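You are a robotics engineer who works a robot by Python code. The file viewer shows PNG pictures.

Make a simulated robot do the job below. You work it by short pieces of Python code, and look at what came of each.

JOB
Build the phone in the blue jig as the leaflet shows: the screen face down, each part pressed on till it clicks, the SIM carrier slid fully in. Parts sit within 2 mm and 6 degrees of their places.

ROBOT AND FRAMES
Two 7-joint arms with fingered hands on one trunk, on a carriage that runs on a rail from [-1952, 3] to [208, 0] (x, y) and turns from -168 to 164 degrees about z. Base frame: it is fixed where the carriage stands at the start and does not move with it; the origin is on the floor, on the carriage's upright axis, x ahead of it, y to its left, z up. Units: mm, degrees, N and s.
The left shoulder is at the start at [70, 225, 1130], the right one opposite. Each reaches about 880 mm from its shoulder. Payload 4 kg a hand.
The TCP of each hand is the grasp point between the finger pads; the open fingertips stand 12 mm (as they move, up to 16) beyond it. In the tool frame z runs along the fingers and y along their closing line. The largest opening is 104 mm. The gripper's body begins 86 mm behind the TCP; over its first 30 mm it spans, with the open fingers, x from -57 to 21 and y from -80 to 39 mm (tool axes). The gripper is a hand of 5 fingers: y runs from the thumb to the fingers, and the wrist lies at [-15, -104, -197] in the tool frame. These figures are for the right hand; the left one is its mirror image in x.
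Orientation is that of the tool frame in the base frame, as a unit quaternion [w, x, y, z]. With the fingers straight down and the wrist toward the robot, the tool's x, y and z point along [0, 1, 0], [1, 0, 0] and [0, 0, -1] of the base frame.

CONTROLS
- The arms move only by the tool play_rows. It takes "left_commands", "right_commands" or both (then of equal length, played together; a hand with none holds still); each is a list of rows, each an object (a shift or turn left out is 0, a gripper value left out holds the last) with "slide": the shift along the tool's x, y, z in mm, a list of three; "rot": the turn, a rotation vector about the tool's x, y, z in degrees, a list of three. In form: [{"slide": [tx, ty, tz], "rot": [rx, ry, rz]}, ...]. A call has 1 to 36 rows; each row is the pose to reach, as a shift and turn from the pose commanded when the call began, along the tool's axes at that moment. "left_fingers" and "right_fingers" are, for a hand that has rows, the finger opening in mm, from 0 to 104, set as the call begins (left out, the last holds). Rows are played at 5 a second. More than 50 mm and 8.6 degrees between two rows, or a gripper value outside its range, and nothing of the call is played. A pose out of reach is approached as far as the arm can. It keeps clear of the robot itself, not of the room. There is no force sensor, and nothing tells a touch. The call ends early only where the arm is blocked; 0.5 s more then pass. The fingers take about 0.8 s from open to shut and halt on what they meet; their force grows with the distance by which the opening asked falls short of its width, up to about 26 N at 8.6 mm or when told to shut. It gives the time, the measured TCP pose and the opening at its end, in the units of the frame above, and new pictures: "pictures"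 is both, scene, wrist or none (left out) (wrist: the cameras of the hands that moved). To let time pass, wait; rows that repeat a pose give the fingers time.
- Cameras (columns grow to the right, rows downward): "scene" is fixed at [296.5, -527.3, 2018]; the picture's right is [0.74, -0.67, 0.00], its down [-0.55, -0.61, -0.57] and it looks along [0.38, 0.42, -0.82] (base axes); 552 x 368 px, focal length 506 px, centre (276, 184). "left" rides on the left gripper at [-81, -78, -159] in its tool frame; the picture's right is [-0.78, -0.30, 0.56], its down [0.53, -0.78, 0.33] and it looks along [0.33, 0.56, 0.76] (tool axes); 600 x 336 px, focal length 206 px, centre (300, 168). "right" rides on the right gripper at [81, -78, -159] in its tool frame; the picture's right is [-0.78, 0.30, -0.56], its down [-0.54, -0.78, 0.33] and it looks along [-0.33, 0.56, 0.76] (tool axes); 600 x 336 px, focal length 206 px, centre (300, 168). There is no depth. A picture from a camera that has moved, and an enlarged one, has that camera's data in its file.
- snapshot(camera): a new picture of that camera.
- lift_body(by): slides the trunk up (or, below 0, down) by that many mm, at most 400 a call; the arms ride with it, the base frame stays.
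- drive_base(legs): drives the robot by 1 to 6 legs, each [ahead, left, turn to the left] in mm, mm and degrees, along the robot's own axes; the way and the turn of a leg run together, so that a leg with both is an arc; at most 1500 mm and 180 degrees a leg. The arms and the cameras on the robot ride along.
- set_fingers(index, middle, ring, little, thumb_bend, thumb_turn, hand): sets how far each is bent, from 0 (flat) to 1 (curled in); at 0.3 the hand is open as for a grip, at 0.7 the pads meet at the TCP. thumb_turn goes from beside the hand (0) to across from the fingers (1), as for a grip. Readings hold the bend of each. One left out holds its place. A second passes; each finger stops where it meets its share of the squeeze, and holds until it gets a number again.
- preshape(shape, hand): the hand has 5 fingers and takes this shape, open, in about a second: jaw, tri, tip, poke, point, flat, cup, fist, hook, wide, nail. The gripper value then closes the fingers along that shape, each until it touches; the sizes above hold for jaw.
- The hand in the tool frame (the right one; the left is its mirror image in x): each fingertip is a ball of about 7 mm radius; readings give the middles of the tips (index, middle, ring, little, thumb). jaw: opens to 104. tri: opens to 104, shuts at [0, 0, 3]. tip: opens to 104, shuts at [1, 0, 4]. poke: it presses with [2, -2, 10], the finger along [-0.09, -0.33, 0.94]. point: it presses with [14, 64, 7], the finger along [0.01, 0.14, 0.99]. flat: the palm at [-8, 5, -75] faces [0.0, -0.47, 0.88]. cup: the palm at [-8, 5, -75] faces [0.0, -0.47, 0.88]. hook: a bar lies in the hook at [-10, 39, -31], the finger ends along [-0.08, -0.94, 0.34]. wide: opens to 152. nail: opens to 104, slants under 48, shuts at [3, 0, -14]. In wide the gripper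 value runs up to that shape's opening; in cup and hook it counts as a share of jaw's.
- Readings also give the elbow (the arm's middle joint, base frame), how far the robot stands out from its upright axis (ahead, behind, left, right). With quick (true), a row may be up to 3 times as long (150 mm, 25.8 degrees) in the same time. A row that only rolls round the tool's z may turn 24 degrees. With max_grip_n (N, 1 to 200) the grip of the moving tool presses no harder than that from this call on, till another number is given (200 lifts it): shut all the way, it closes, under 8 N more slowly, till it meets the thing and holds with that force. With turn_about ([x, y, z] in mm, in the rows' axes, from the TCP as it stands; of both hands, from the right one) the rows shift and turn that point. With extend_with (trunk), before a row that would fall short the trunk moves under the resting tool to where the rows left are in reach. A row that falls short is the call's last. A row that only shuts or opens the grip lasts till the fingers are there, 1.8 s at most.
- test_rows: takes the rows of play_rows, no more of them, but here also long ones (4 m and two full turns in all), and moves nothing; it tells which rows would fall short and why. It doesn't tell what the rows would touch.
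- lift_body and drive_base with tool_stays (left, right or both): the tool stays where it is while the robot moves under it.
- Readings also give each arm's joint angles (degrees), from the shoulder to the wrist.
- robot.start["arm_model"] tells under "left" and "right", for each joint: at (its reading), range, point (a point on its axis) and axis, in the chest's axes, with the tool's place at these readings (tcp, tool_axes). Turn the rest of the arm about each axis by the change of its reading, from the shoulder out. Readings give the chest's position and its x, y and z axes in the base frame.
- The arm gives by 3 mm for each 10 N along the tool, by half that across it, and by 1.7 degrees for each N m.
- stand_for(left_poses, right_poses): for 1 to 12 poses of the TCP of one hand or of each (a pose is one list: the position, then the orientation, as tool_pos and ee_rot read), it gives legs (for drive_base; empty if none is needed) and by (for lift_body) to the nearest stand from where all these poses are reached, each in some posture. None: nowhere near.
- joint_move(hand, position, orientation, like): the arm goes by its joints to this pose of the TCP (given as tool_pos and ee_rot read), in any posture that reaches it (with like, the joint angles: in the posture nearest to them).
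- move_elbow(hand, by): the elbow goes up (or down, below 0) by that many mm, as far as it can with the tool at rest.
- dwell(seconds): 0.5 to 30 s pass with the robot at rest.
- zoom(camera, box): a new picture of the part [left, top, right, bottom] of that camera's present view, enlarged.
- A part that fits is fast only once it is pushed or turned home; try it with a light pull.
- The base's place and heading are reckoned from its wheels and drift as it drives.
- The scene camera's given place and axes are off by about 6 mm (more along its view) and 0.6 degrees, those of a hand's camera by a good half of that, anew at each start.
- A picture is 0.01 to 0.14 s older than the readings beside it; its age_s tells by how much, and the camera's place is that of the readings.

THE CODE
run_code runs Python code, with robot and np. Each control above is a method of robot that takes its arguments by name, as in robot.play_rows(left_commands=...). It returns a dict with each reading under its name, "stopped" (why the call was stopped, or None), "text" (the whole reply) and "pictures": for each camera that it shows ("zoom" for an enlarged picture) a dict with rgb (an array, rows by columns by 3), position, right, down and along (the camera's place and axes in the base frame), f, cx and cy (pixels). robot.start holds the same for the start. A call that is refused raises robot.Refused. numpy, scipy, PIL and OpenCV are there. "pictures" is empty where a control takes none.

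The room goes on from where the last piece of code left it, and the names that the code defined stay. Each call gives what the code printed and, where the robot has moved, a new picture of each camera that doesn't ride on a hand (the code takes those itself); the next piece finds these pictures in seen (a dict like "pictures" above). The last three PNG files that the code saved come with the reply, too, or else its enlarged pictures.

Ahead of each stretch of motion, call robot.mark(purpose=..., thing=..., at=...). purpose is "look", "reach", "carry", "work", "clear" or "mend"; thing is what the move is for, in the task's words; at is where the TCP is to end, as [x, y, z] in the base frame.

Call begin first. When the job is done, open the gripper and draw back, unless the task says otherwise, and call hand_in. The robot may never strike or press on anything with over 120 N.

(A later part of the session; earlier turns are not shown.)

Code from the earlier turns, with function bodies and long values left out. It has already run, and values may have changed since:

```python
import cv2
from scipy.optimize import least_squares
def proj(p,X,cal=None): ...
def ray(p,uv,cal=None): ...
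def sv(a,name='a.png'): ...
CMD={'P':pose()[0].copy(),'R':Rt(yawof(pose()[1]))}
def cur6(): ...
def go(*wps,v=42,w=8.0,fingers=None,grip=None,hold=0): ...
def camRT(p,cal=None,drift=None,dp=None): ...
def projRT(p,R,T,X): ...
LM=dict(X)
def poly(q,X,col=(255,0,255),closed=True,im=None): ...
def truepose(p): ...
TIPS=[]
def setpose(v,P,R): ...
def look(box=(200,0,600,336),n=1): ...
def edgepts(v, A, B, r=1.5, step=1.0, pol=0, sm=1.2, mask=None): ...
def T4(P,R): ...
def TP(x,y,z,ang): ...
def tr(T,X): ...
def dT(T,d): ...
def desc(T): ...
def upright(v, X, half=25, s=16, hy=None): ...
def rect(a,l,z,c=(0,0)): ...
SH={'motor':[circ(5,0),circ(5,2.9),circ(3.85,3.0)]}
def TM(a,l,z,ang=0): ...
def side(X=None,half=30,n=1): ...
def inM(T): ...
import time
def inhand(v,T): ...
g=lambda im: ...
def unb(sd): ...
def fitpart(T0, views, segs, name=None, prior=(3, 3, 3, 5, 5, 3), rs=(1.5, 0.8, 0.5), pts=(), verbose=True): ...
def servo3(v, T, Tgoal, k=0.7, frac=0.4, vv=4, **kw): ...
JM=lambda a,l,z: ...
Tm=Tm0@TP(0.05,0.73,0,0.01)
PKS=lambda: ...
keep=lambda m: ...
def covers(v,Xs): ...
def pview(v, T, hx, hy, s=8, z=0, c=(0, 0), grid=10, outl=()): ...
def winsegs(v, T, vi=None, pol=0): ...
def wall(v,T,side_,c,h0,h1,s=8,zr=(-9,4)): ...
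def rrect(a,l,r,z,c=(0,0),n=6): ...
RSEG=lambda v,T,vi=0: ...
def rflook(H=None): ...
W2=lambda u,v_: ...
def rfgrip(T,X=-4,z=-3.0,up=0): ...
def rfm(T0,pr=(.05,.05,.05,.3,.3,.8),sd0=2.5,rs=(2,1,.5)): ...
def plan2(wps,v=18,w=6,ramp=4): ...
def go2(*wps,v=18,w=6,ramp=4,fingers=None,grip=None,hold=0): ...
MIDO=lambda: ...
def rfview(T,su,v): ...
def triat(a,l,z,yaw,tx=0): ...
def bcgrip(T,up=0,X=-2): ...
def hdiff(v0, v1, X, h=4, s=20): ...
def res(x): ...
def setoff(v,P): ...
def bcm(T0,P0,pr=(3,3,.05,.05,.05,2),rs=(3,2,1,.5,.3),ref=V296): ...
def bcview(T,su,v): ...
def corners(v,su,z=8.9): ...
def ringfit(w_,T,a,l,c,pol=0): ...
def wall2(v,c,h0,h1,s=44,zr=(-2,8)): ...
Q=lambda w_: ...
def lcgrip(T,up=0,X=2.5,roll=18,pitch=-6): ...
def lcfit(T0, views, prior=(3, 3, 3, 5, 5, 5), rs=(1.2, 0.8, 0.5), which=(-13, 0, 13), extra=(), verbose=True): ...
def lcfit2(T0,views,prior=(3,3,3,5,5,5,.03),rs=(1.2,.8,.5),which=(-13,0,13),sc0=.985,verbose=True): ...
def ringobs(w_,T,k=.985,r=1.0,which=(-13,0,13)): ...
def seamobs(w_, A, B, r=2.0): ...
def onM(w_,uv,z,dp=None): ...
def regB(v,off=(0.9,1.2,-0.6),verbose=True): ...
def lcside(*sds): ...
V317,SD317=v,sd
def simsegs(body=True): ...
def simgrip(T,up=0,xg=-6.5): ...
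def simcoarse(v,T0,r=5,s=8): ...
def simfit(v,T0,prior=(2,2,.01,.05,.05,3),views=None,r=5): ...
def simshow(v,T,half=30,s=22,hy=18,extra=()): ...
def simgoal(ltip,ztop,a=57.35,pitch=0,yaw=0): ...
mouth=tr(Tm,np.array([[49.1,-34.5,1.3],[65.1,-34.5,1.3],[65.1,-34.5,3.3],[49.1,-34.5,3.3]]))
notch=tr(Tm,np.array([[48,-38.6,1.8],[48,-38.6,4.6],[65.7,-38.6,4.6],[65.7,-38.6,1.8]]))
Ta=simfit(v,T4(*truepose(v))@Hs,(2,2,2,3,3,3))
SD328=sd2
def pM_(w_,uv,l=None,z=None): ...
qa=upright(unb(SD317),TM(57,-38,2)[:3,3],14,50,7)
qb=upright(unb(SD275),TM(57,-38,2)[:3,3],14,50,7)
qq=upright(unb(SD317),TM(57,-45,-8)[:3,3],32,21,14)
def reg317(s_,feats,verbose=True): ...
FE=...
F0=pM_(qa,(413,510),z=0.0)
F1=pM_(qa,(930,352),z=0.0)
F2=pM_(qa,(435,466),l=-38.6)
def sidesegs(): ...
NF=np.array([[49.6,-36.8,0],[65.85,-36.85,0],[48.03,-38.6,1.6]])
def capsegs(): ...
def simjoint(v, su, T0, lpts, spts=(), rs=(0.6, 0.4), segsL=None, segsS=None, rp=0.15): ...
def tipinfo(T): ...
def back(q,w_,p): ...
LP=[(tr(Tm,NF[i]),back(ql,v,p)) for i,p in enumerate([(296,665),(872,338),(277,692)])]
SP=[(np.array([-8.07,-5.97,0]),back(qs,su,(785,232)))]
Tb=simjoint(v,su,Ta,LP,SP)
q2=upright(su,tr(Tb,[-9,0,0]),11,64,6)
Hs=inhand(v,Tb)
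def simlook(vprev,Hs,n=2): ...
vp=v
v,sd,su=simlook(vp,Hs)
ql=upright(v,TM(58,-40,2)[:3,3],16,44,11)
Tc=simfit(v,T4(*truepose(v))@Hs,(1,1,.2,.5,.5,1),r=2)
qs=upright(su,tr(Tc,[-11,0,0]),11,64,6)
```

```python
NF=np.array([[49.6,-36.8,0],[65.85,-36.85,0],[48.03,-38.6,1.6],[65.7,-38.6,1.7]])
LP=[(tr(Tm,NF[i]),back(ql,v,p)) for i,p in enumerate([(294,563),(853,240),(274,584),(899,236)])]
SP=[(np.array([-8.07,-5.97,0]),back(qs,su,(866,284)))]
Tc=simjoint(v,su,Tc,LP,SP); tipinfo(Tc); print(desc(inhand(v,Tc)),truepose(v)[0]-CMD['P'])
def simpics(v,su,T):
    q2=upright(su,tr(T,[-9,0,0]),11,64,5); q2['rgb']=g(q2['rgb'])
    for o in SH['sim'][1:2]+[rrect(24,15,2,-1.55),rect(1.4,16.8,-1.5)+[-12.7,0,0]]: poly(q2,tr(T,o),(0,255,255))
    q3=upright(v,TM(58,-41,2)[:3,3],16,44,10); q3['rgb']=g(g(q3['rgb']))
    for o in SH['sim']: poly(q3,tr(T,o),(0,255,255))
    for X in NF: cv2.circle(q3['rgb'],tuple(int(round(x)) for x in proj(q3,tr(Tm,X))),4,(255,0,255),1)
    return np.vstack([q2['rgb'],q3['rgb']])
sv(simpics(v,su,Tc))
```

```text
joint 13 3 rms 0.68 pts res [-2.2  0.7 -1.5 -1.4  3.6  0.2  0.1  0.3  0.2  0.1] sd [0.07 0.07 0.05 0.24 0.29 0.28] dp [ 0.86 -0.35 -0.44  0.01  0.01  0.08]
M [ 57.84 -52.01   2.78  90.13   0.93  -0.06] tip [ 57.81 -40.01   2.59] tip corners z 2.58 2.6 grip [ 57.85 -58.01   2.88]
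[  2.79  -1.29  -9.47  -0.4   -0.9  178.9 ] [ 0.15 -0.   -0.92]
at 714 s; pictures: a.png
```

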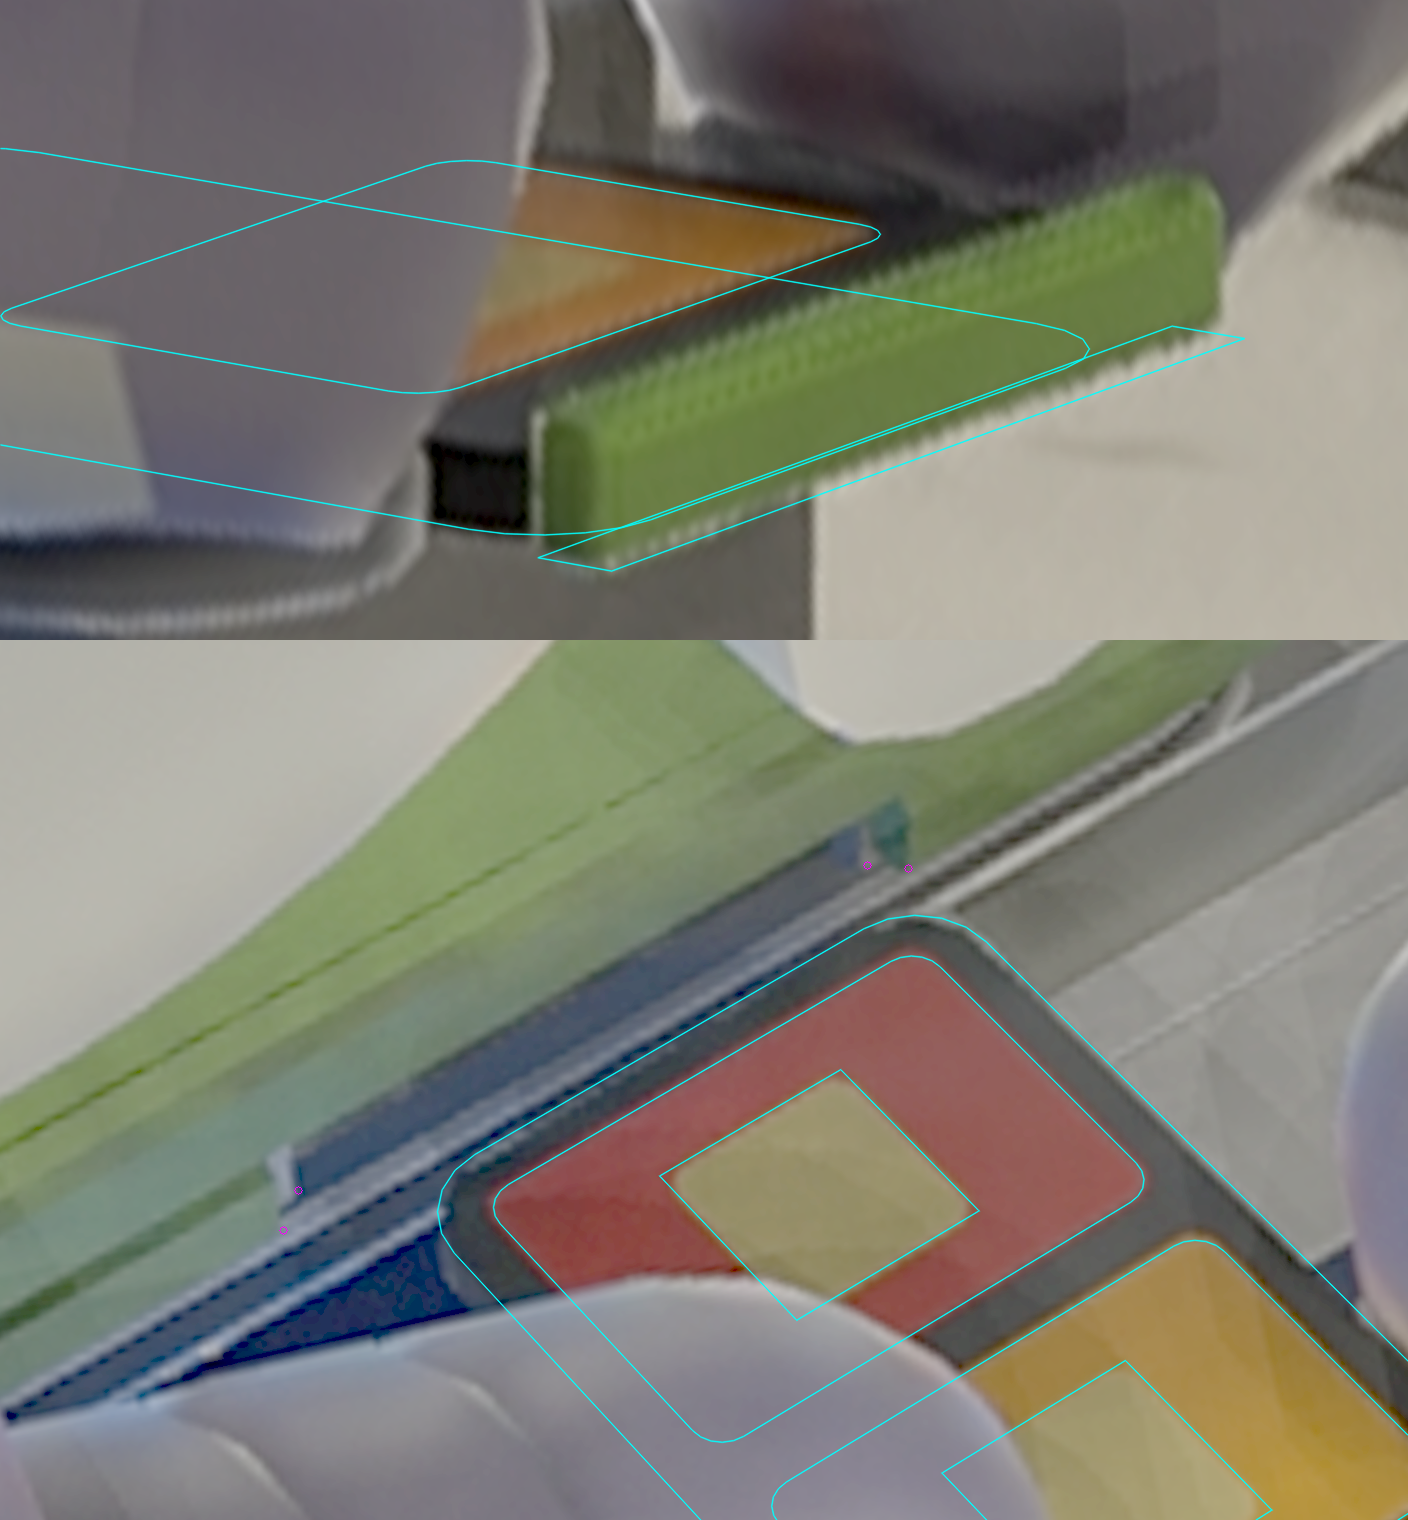

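```python
Hs=inhand(v,Tc); VREF=v
PF=[TM(47.3,-38.3,2.8)[:3,3],TM(66.6,-38.3,2.5)[:3,3],TM(75.5,-38,1.5)[:3,3],TM(-20,-38.5,3)[:3,3]][:3]
def leftpts(v,feats=PF,h=1.7,r=2.5):
    out=[]
    for X in feats:
        a=upright(VREF,X,h,20,h)['rgb']; qb=upright(v,X,h+r,20,h+r); m=cv2.matchTemplate(cv2.GaussianBlur(qb['rgb'],(0,0),1.5),cv2.GaussianBlur(a,(0,0),1.5),cv2.TM_CCOEFF_NORMED); i,j=np.unravel_index(np.argmax(m),m.shape)
        if m[i,j]<.8 or i in(0,m.shape[0]-1) or j in(0,m.shape[1]-1): print('no match',m[i,j]); continue
        di=.5*(m[i-1,j]-m[i+1,j])/(m[i-1,j]-2*m[i,j]+m[i+1,j]); dj=.5*(m[i,j-1]-m[i,j+1])/(m[i,j-1]-2*m[i,j]+m[i,j+1])
        out.append((X,back(qb,v,(qb['cx']-.5+j+dj-r*20,qb['cy']-.5+i+di-r*20)))); print('match %.2f'%m[i,j],end=' ')
    return out
def simmeasure(vp,Hs,segsL=None):
    v,sd,su=simlook(vp,Hs); v['dp']=np.r_[CMD['P']+[-.2,.3,-.5]-v['pose'][0],vp['dp'][3:]]
    LP=leftpts(v)
    if LP:
        s=least_squares(lambda d:np.r_[np.concatenate([(projRT(v,*camRT(v,dp=v['dp']+np.r_[d,0,0,0]),X)-uv) for X,uv in LP]),d*[1,1,3]],np.zeros(3)); v['dp']=v['dp']+np.r_[s.x,0,0,0]
    T=simcoarse(v,T4(*truepose(v))@Hs,2); T=fitpart(T,[v],segsL or simsegs(),None,(1,1,.2,1,.5,1),(.6,.4),verbose=False)
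    # coarse side alignment on the cap, against the reference picture
    X0=tr(TREF,[-12.7,-5,-.3]); X1=tr(T,[-12.7,-5,-.3]); a=upright(SUREF,X0,2.6,20,1.5)['rgb']; qb=upright(su,X1,4.6,20,3.5); m=cv2.matchTemplate(qb['rgb'],a,cv2.TM_CCOEFF_NORMED); i,j=np.unravel_index(np.argmax(m),m.shape)
    SP=[(np.array([-12.7,-5,-.3]),back(qb,su,(qb['cx']-.5+j-40,qb['cy']-.5+i-40)))]; print('cap match %.2f'%m[i,j])
    T=simjoint(v,su,T,LP,SP,segsL=segsL); tipinfo(T); print('in hand',desc(inhand(v,T)),'true-cmd',truepose(v)[0]-CMD['P'],'w',v['w'])
    return v,sd,su,T
TREF=Tc; SUREF=su
servo3(v,Tc,simgoal(-36.4,3.25,57.35,pitch=.4),k=.3,vv=1.2)
v,sd,su,Td=simmeasure(v,Hs); V330,SD330=v,sd
sv(simpics(v,su,Td))
```

```text
t 715.1 at [ 953.  -268.7  844. ] err [1.33 0.5  0.3 ] rot err [-0.24 -0.25  0.19] w 10.4
side reg 5 [ 0.04 -0.13 -0.77 -0.01 -0.01  0.04]
no match 0.4019181
match 0.89 match 0.92 cap match 0.99
joint 13 3 rms 1.30 pts res [ 0.9  8.  -2.8 -6.4  2.3 -0.4] sd [0.1  0.1  0.07 0.3  0.31 0.32] dp [-1.78 -0.85  1.62 -0.04 -0.15  0.52]
M [ 56.76 -49.52   3.43  91.52  -0.54   0.41] tip [ 56.44 -37.52   3.54] tip corners z 3.59 3.48 grip [ 56.92 -55.52   3.37]
in hand [  3.88  -0.23  -7.53  -1.47  -0.   179.7 ] true-cmd [-1.28 -2.14  1.46] w 10.4
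at 715 s; pictures: scene, a.png
```

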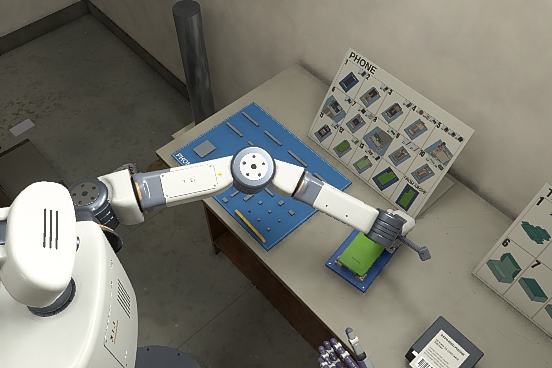

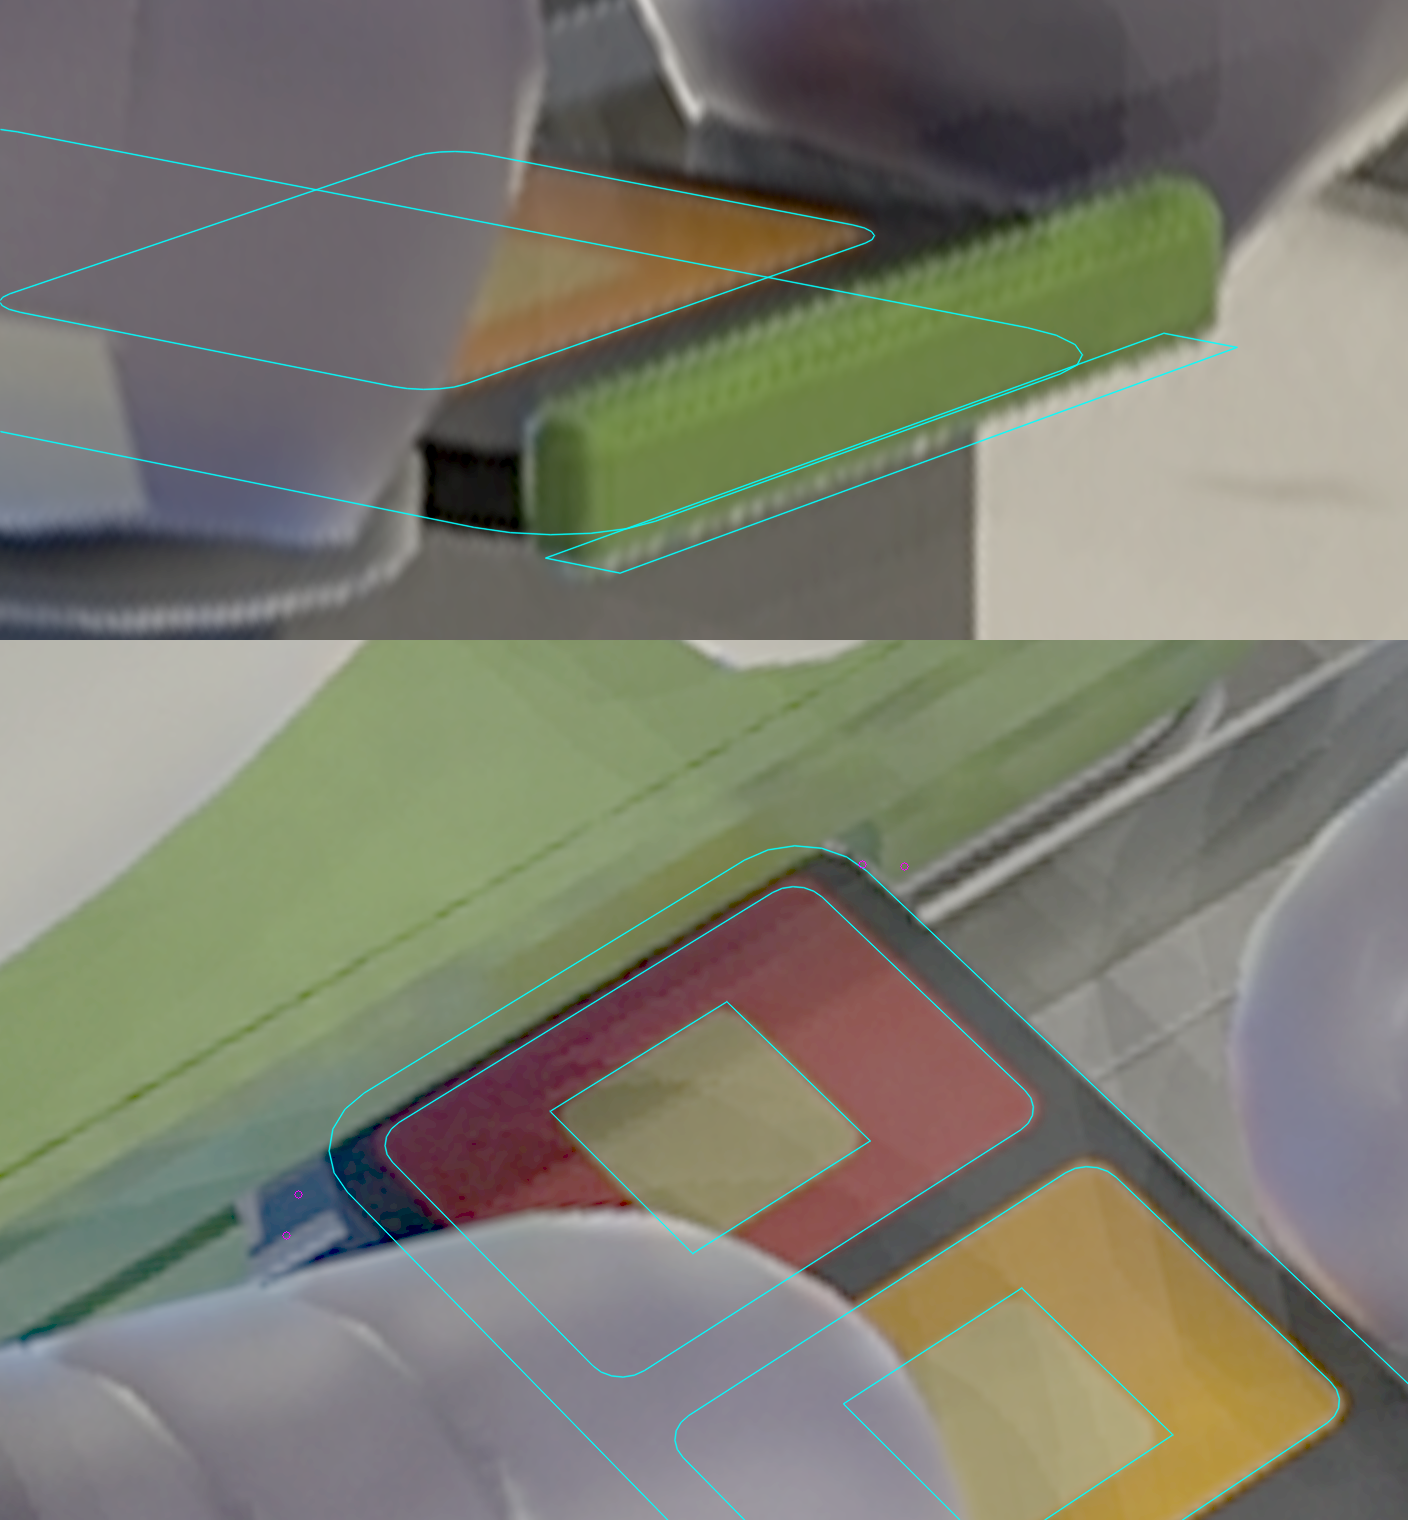

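```python
q3r=upright(VREF,TM(58,-41,2)[:3,3],16,44,10); q3=upright(v,TM(58,-41,2)[:3,3],16,44,10)
G=[pM_(q3r,p,l=-38.6) for p in [(266,520),(279,573),(899,158)]]+[pM_(q3r,(1243,40),z=1.0)]; print(np.round(G,2))
LP=[(tr(Tm,X),back(q3,v,p)) for X,p in zip(G,[(237,563),(252,616),(876,181),(1216,43)])]
def refit(v,su,Hs,LP,segsL=None):
    v['dp']=np.r_[CMD['P']+[-.2,.3,-.5]-v['pose'][0],0,0,0]
    s=least_squares(lambda d:np.r_[np.concatenate([(projRT(v,*camRT(v,dp=v['dp']+np.r_[d,0,0,0]),X)-uv) for X,uv in LP]),d*[1,1,3]],np.zeros(3)); v['dp']=v['dp']+np.r_[s.x,0,0,0]
    T=simcoarse(v,T4(*truepose(v))@Hs,2); T=fitpart(T,[v],segsL or simsegs(),None,(1,1,.2,1,.5,1),(.6,.4),verbose=False)
    X0=tr(TREF,[-12.7,-5,-.3]); X1=tr(T,[-12.7,-5,-.3]); a=upright(SUREF,X0,2.6,20,1.5)['rgb']; qb=upright(su,X1,4.6,20,3.5); m=cv2.matchTemplate(qb['rgb'],a,cv2.TM_CCOEFF_NORMED); i,j=np.unravel_index(np.argmax(m),m.shape)
    SP=[(np.array([-12.7,-5,-.3]),back(qb,su,(qb['cx']-.5+j-40,qb['cy']-.5+i-40)))]; print('cap match %.2f'%m[i,j])
    T=simjoint(v,su,T,LP,SP,segsL=segsL); tipinfo(T); print('in hand',desc(inhand(v,T)),'true-cmd',truepose(v)[0]-CMD['P'],'w',v['w']); return T
Td=refit(v,su,Hs,LP)
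sv(simpics(v,su,Td))
```

```text
[[ 47.7  -38.6    4.42]
 [ 47.95 -38.6    2.29]
 [ 65.36 -38.6    4.45]
 [ 76.01 -38.25   1.  ]]
cap match 0.99
joint 13 3 rms 0.69 pts res [-1.   0.  -1.   0.4 -1.3  1.2  1.8  0.5  1.5  0.1] sd [0.06 0.06 0.05 0.23 0.28 0.26] dp [-0.17  1.07 -0.56 -0.08  0.14  0.08]
M [ 57.78 -48.85   3.02  90.35   0.21   0.14] tip [ 57.71 -36.85   2.97] tip corners z 2.99 2.96 grip [ 57.82 -54.85   3.04]
in hand [  2.89  -1.16  -9.28  -0.73  -0.75 179.13] true-cmd [ 0.33 -0.22 -0.71] w 10.4
at 715 s; pictures: a.png
```

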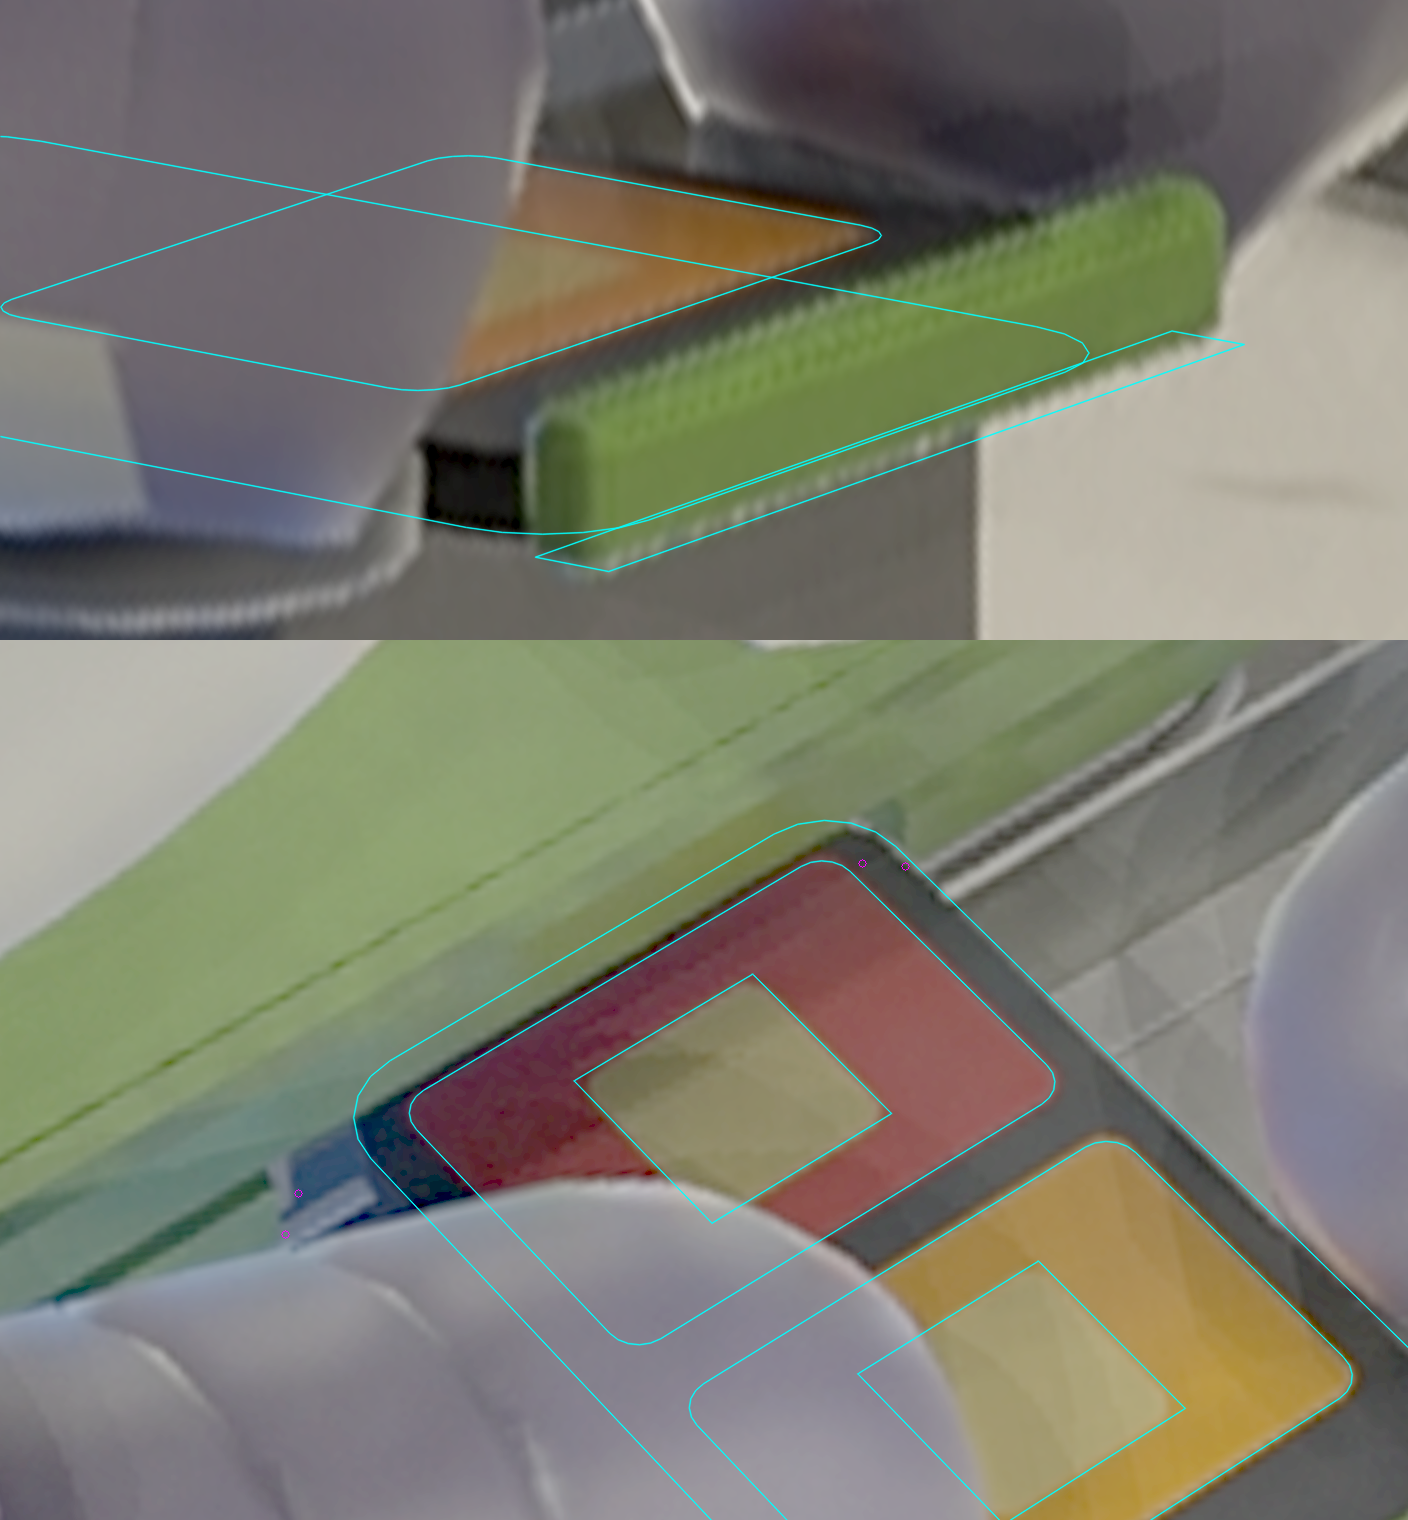

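```python
Hs=inhand(v,Td); c=cur6()
go(list(c+JM(-.45,1.0,.3)),list(c+JM(-.5,4.0,.3)),v=.9)
vp=v; v,sd,su=simlook(vp,Hs); V331,SD331=v,sd
v['dp']=np.r_[CMD['P']+[.2,-.2,-.7]-v['pose'][0],0,0,0]
q3=upright(v,TM(58,-41,2)[:3,3],16,44,10); im=g(g(q3['rgb']))
T=simfit(v,T4(*truepose(v))@Hs,(1,1,.1,3,3,1),r=2.5); print(desc(inhand(v,T)),desc(Hs))
sv(np.vstack([g(upright(su,tr(T,[-9,0,0]),11,64,5)['rgb']),im]))
```

```text
t 716.8 at [ 949.7 -263.9  845.2] err [-0.9   1.41  1.2 ] rot err [-0.24 -0.25  0.19] w 0.0
side reg 5 [ 0.05 -0.11 -0.58 -0.03  0.01  0.04]
fitpart [] edges 10 rms 1.04 sd [0.07 0.09 0.1  0.87 1.04 0.53]
[  6.12   1.84  -9.3   -1.08  -5.57 173.34] [  2.89  -1.16  -9.28  -0.73  -0.75 179.13]
at 717 s; pictures: scene, a.png
```

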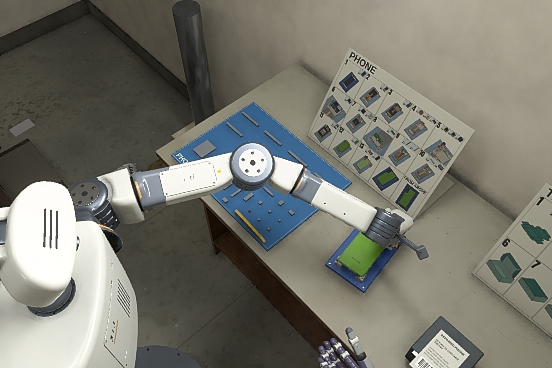

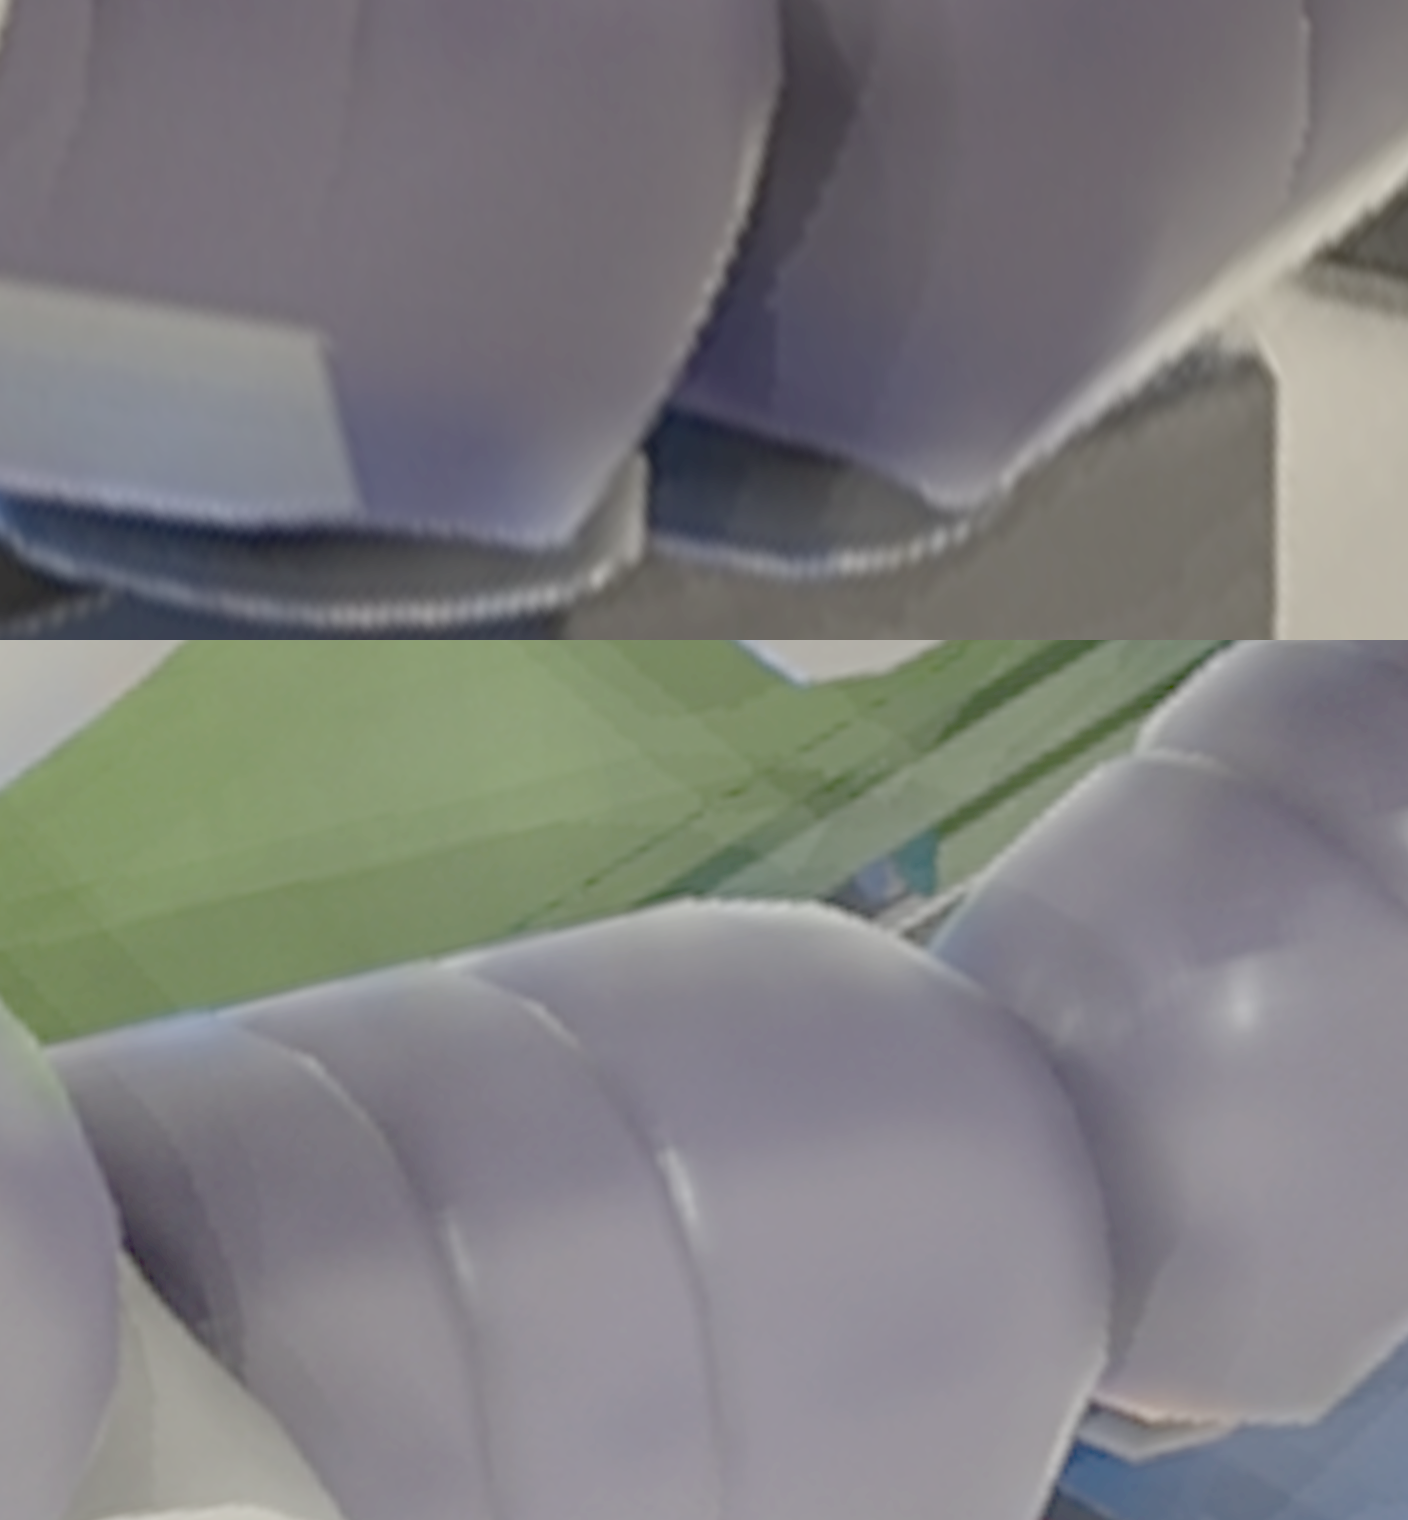

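```python
vf=look((130,0,560,336)); setpose(vf,*vf['raw']); vf['dp']=v['dp'].copy(); V331=vf
sf=side(tr(Tm,[57,-60,-15]),70); reg317(sf,FE[:5],False); SD331=sf
sv(np.vstack([g(upright(vf,TM(55,-55,-15)[:3,3],70,10,40)['rgb']),g(upright(unb(sf),TM(55,-55,-12)[:3,3],70,10,30)['rgb'])]))
```

```text
side reg 5 [ 0.1  -0.1  -0.67 -0.02 -0.    0.05]
at 717 s; pictures: a.png
```

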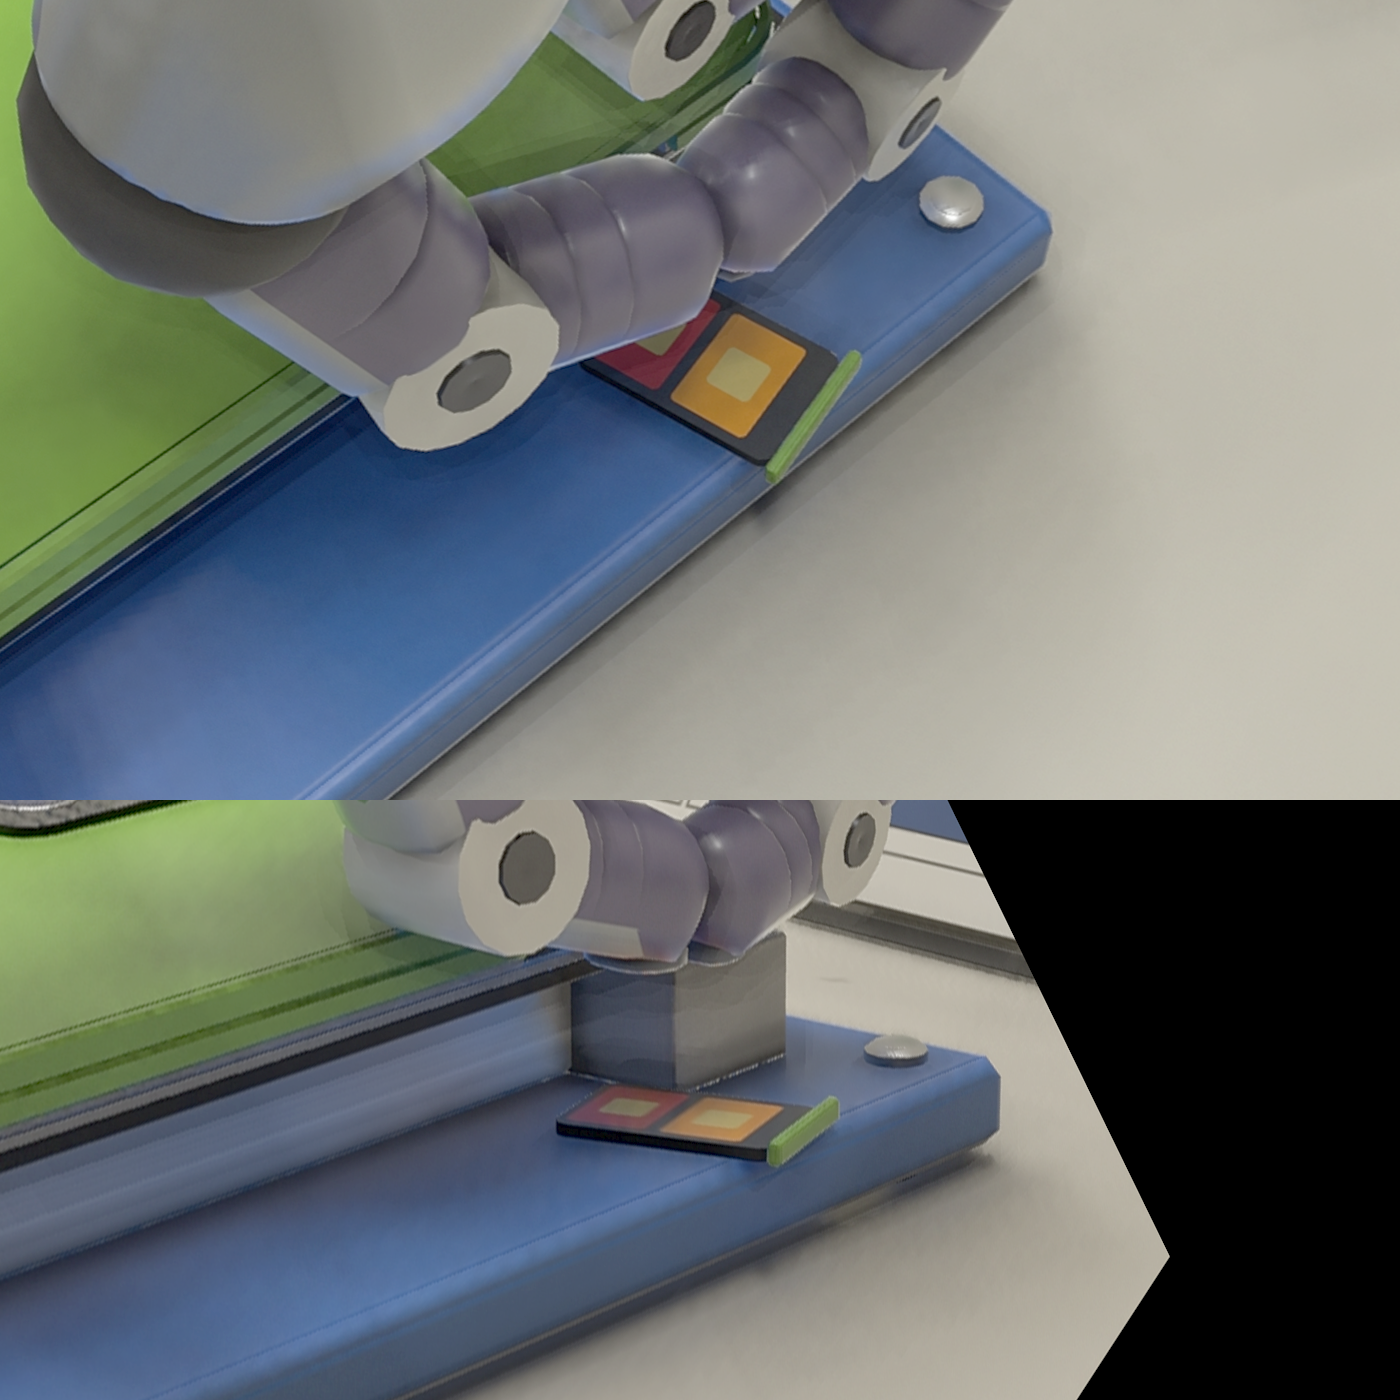

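```python
v=vf; su=unb(sf)
q=upright(vf,TM(55,-55,-15)[:3,3],70,10,40)
A_=pM_(q,(738,375),z=-16); B_=pM_(q,(775,472),z=-15.5); C_=pM_(q,(856,356),z=-15.5); print(A_,B_,C_)
ang=np.degrees(np.arctan2(*(C_-B_)[[1,0]]))+90; T0=TM(*A_,ang)@TP(3.9,0,0,0); print(inM(T0))
T0=fitpart(T0,[v],simsegs(),None,(2,2,.1,1,1,3),(1,.6,.4))
full=[(A,B,p,1) for A,B,p,_ in simsegs()]
qs=upright(su,T0[:3,3],20,34,9); qs['rgb']=g(qs['rgb'])
for o in SH['sim']: poly(qs,tr(T0,o),(0,255,255))
sv(np.vstack([qs['rgb'],pview(v,Tm,40,24,s=17,z=-17.5,c=(57,-52),grid=5)[:,:1360]]))
print(inM(T0))
sv(g(upright(su,TM(55,-40,25)[:3,3],70,10,45)['rgb']),'b.png')
print(v['tips'])
B=np.array([[w_,*t[0],*t[1],*t[2]] for s_,w_,t in TIPS if s_ in('tip','tri','jaw') and w_<40]); print([ (s_,w_) for s_,w_,t in TIPS if s_ in('tip','tri','jaw') and w_<40][:30]); print(B[:30])
```

```text
[ 60.26 -55.03 -16.  ] [ 55.06 -65.92 -15.5 ] [ 70.47 -61.67 -15.5 ]
[ 59.23 -51.27 -16.   105.4    0.     0.  ]
fitpart [] edges 13 rms 0.46 sd [0.04 0.06 0.1  0.59 0.54 0.38]
[ 59.38 -51.21 -16.   104.69   0.17  -0.49]
[[ -4.5   5.4 -12.5]
 [  8.7  -4.4 -48. ]
 [ 25.   -7.  -54.5]
 [ 35.5  -7.5 -62. ]
 [ -2.2  -6.4 -15.4]]
[('tri', 35.1), ('tri', 35.1), ('tri', 0.6), ('tri', 27.2), ('tri', 29.5), ('tri', 30.7), ('tri', 24.0), ('tri', 22.6), ('tip', 32.4), ('tip', 32.5), ('tip', 33.2), ('tip', 32.8), ('tip', 30.6), ('tip', 32.7), ('tip', 34.4), ('tip', 0.0), ('tip', 3.0), ('tip', 3.2), ('tip', 2.9), ('tip', 2.9), ('tip', 2.5), ('tip', 32.1), ('tip', 34.3), ('tip', 34.1), ('tip', 32.2), ('tip', 28.5), ('tip', 28.9), ('tip', 25.7), ('tip', 28.0), ('tip', 28.0)]
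[[ 35.1  -7.7  25.3   4.    8.1  25.9   4.6   0.5 -24.1   3.1]
 [ 35.1  -7.7  25.3   4.    8.1  25.9   4.6   0.5 -24.1   3.1]
 [  0.6  -9.3   4.4   5.    8.5   5.3   3.6   0.1 -12.5   2.6]
 [ 27.2  -8.3  21.8   4.4   8.4  22.1   4.3  -0.1 -23.7   2.7]
 [ 29.5  -8.5  18.3   2.7   8.9  16.1   3.1  -1.1 -18.    2.8]
 [ 30.7  -9.4  22.2   4.2   8.9  22.6   2.6  -0.3 -23.7   3.4]
 [ 24.   -8.9  19.2   4.3   9.   19.    3.7   0.4 -19.1   3.5]
 [ 22.6  -8.9  19.2   4.3   9.   19.    3.7  -1.5 -19.1   3.3]
 [ 32.4  -0.1  22.    3.5   9.4  -3.8 -47.   -0.6 -23.7   3.4]
 [ 32.5  -0.1  22.    3.5   9.4  -3.8 -47.   -0.6 -23.7   3.4]
 [ 33.2  -0.1  22.    3.5   9.4  -3.8 -47.   -0.6 -23.7   3.4]
 [ 32.8  -0.1  22.    3.5   9.4  -3.8 -47.   -0.7 -23.3   3.1]
 [ 30.6  -0.3  24.2   4.7   9.4  -3.8 -47.   -0.1 -23.8   2.9]
 [ 32.7   0.6  22.3   3.    9.4  -3.8 -47.    1.3 -22.2   3.1]
 [ 34.4   0.   24.4   4.2   9.4  -3.8 -47.    0.3 -25.1   2.7]
 [  0.   -3.6   0.7   2.8   9.7  -4.2 -52.    3.6  -3.7   1.1]
 [  3.   -1.5   8.5   4.1   9.1  -4.  -47.1   0.1  -9.3   3.2]
 [  3.2  -1.5   8.5   4.1   9.1  -4.  -47.1  -0.3  -8.8   3.5]
 [  2.9  -1.5   8.5   4.1   9.1  -4.  -47.1   0.2  -9.5   3. ]
 [  2.9  -0.3   9.5   3.9   9.1  -4.  -47.1   0.6  -8.2   3.2]
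 [  2.5  -0.9   8.6   3.7   9.1  -4.  -47.1  -2.   -9.7   2.9]
 [ 32.1  -0.4  23.    3.4   8.3  -4.4 -46.8  -0.1 -23.9   3. ]
 [ 34.3  -0.4  23.    3.4   8.3  -4.4 -46.8   0.3 -23.6   2.2]
 [ 34.1  -0.4  23.    3.4   8.3  -4.4 -46.8   0.1 -25.3   3.1]
 [ 32.2  -0.4  23.    3.4   8.3  -4.4 -46.8  -0.7 -23.7   3.9]
 [ 28.5   0.5  21.1   3.6   8.3  -4.4 -46.8   0.2 -21.8   3. ]
 [ 28.9   0.3  19.4   2.9   8.3  -4.4 -46.8   0.2 -21.8   3. ]
 [ 25.7   0.3  20.6   3.7   8.3  -4.4 -46.8  -0.6 -21.5   3.9]
 [ 28.   -0.4  18.    4.4  10.   -3.1 -47.5  -0.5 -22.2   3.9]
 [ 28.   -0.1  21.1   3.3  10.   -3.1 -47.5  -0.5 -22.2   3.9]]
at 717 s; pictures: a.png, b.png
```

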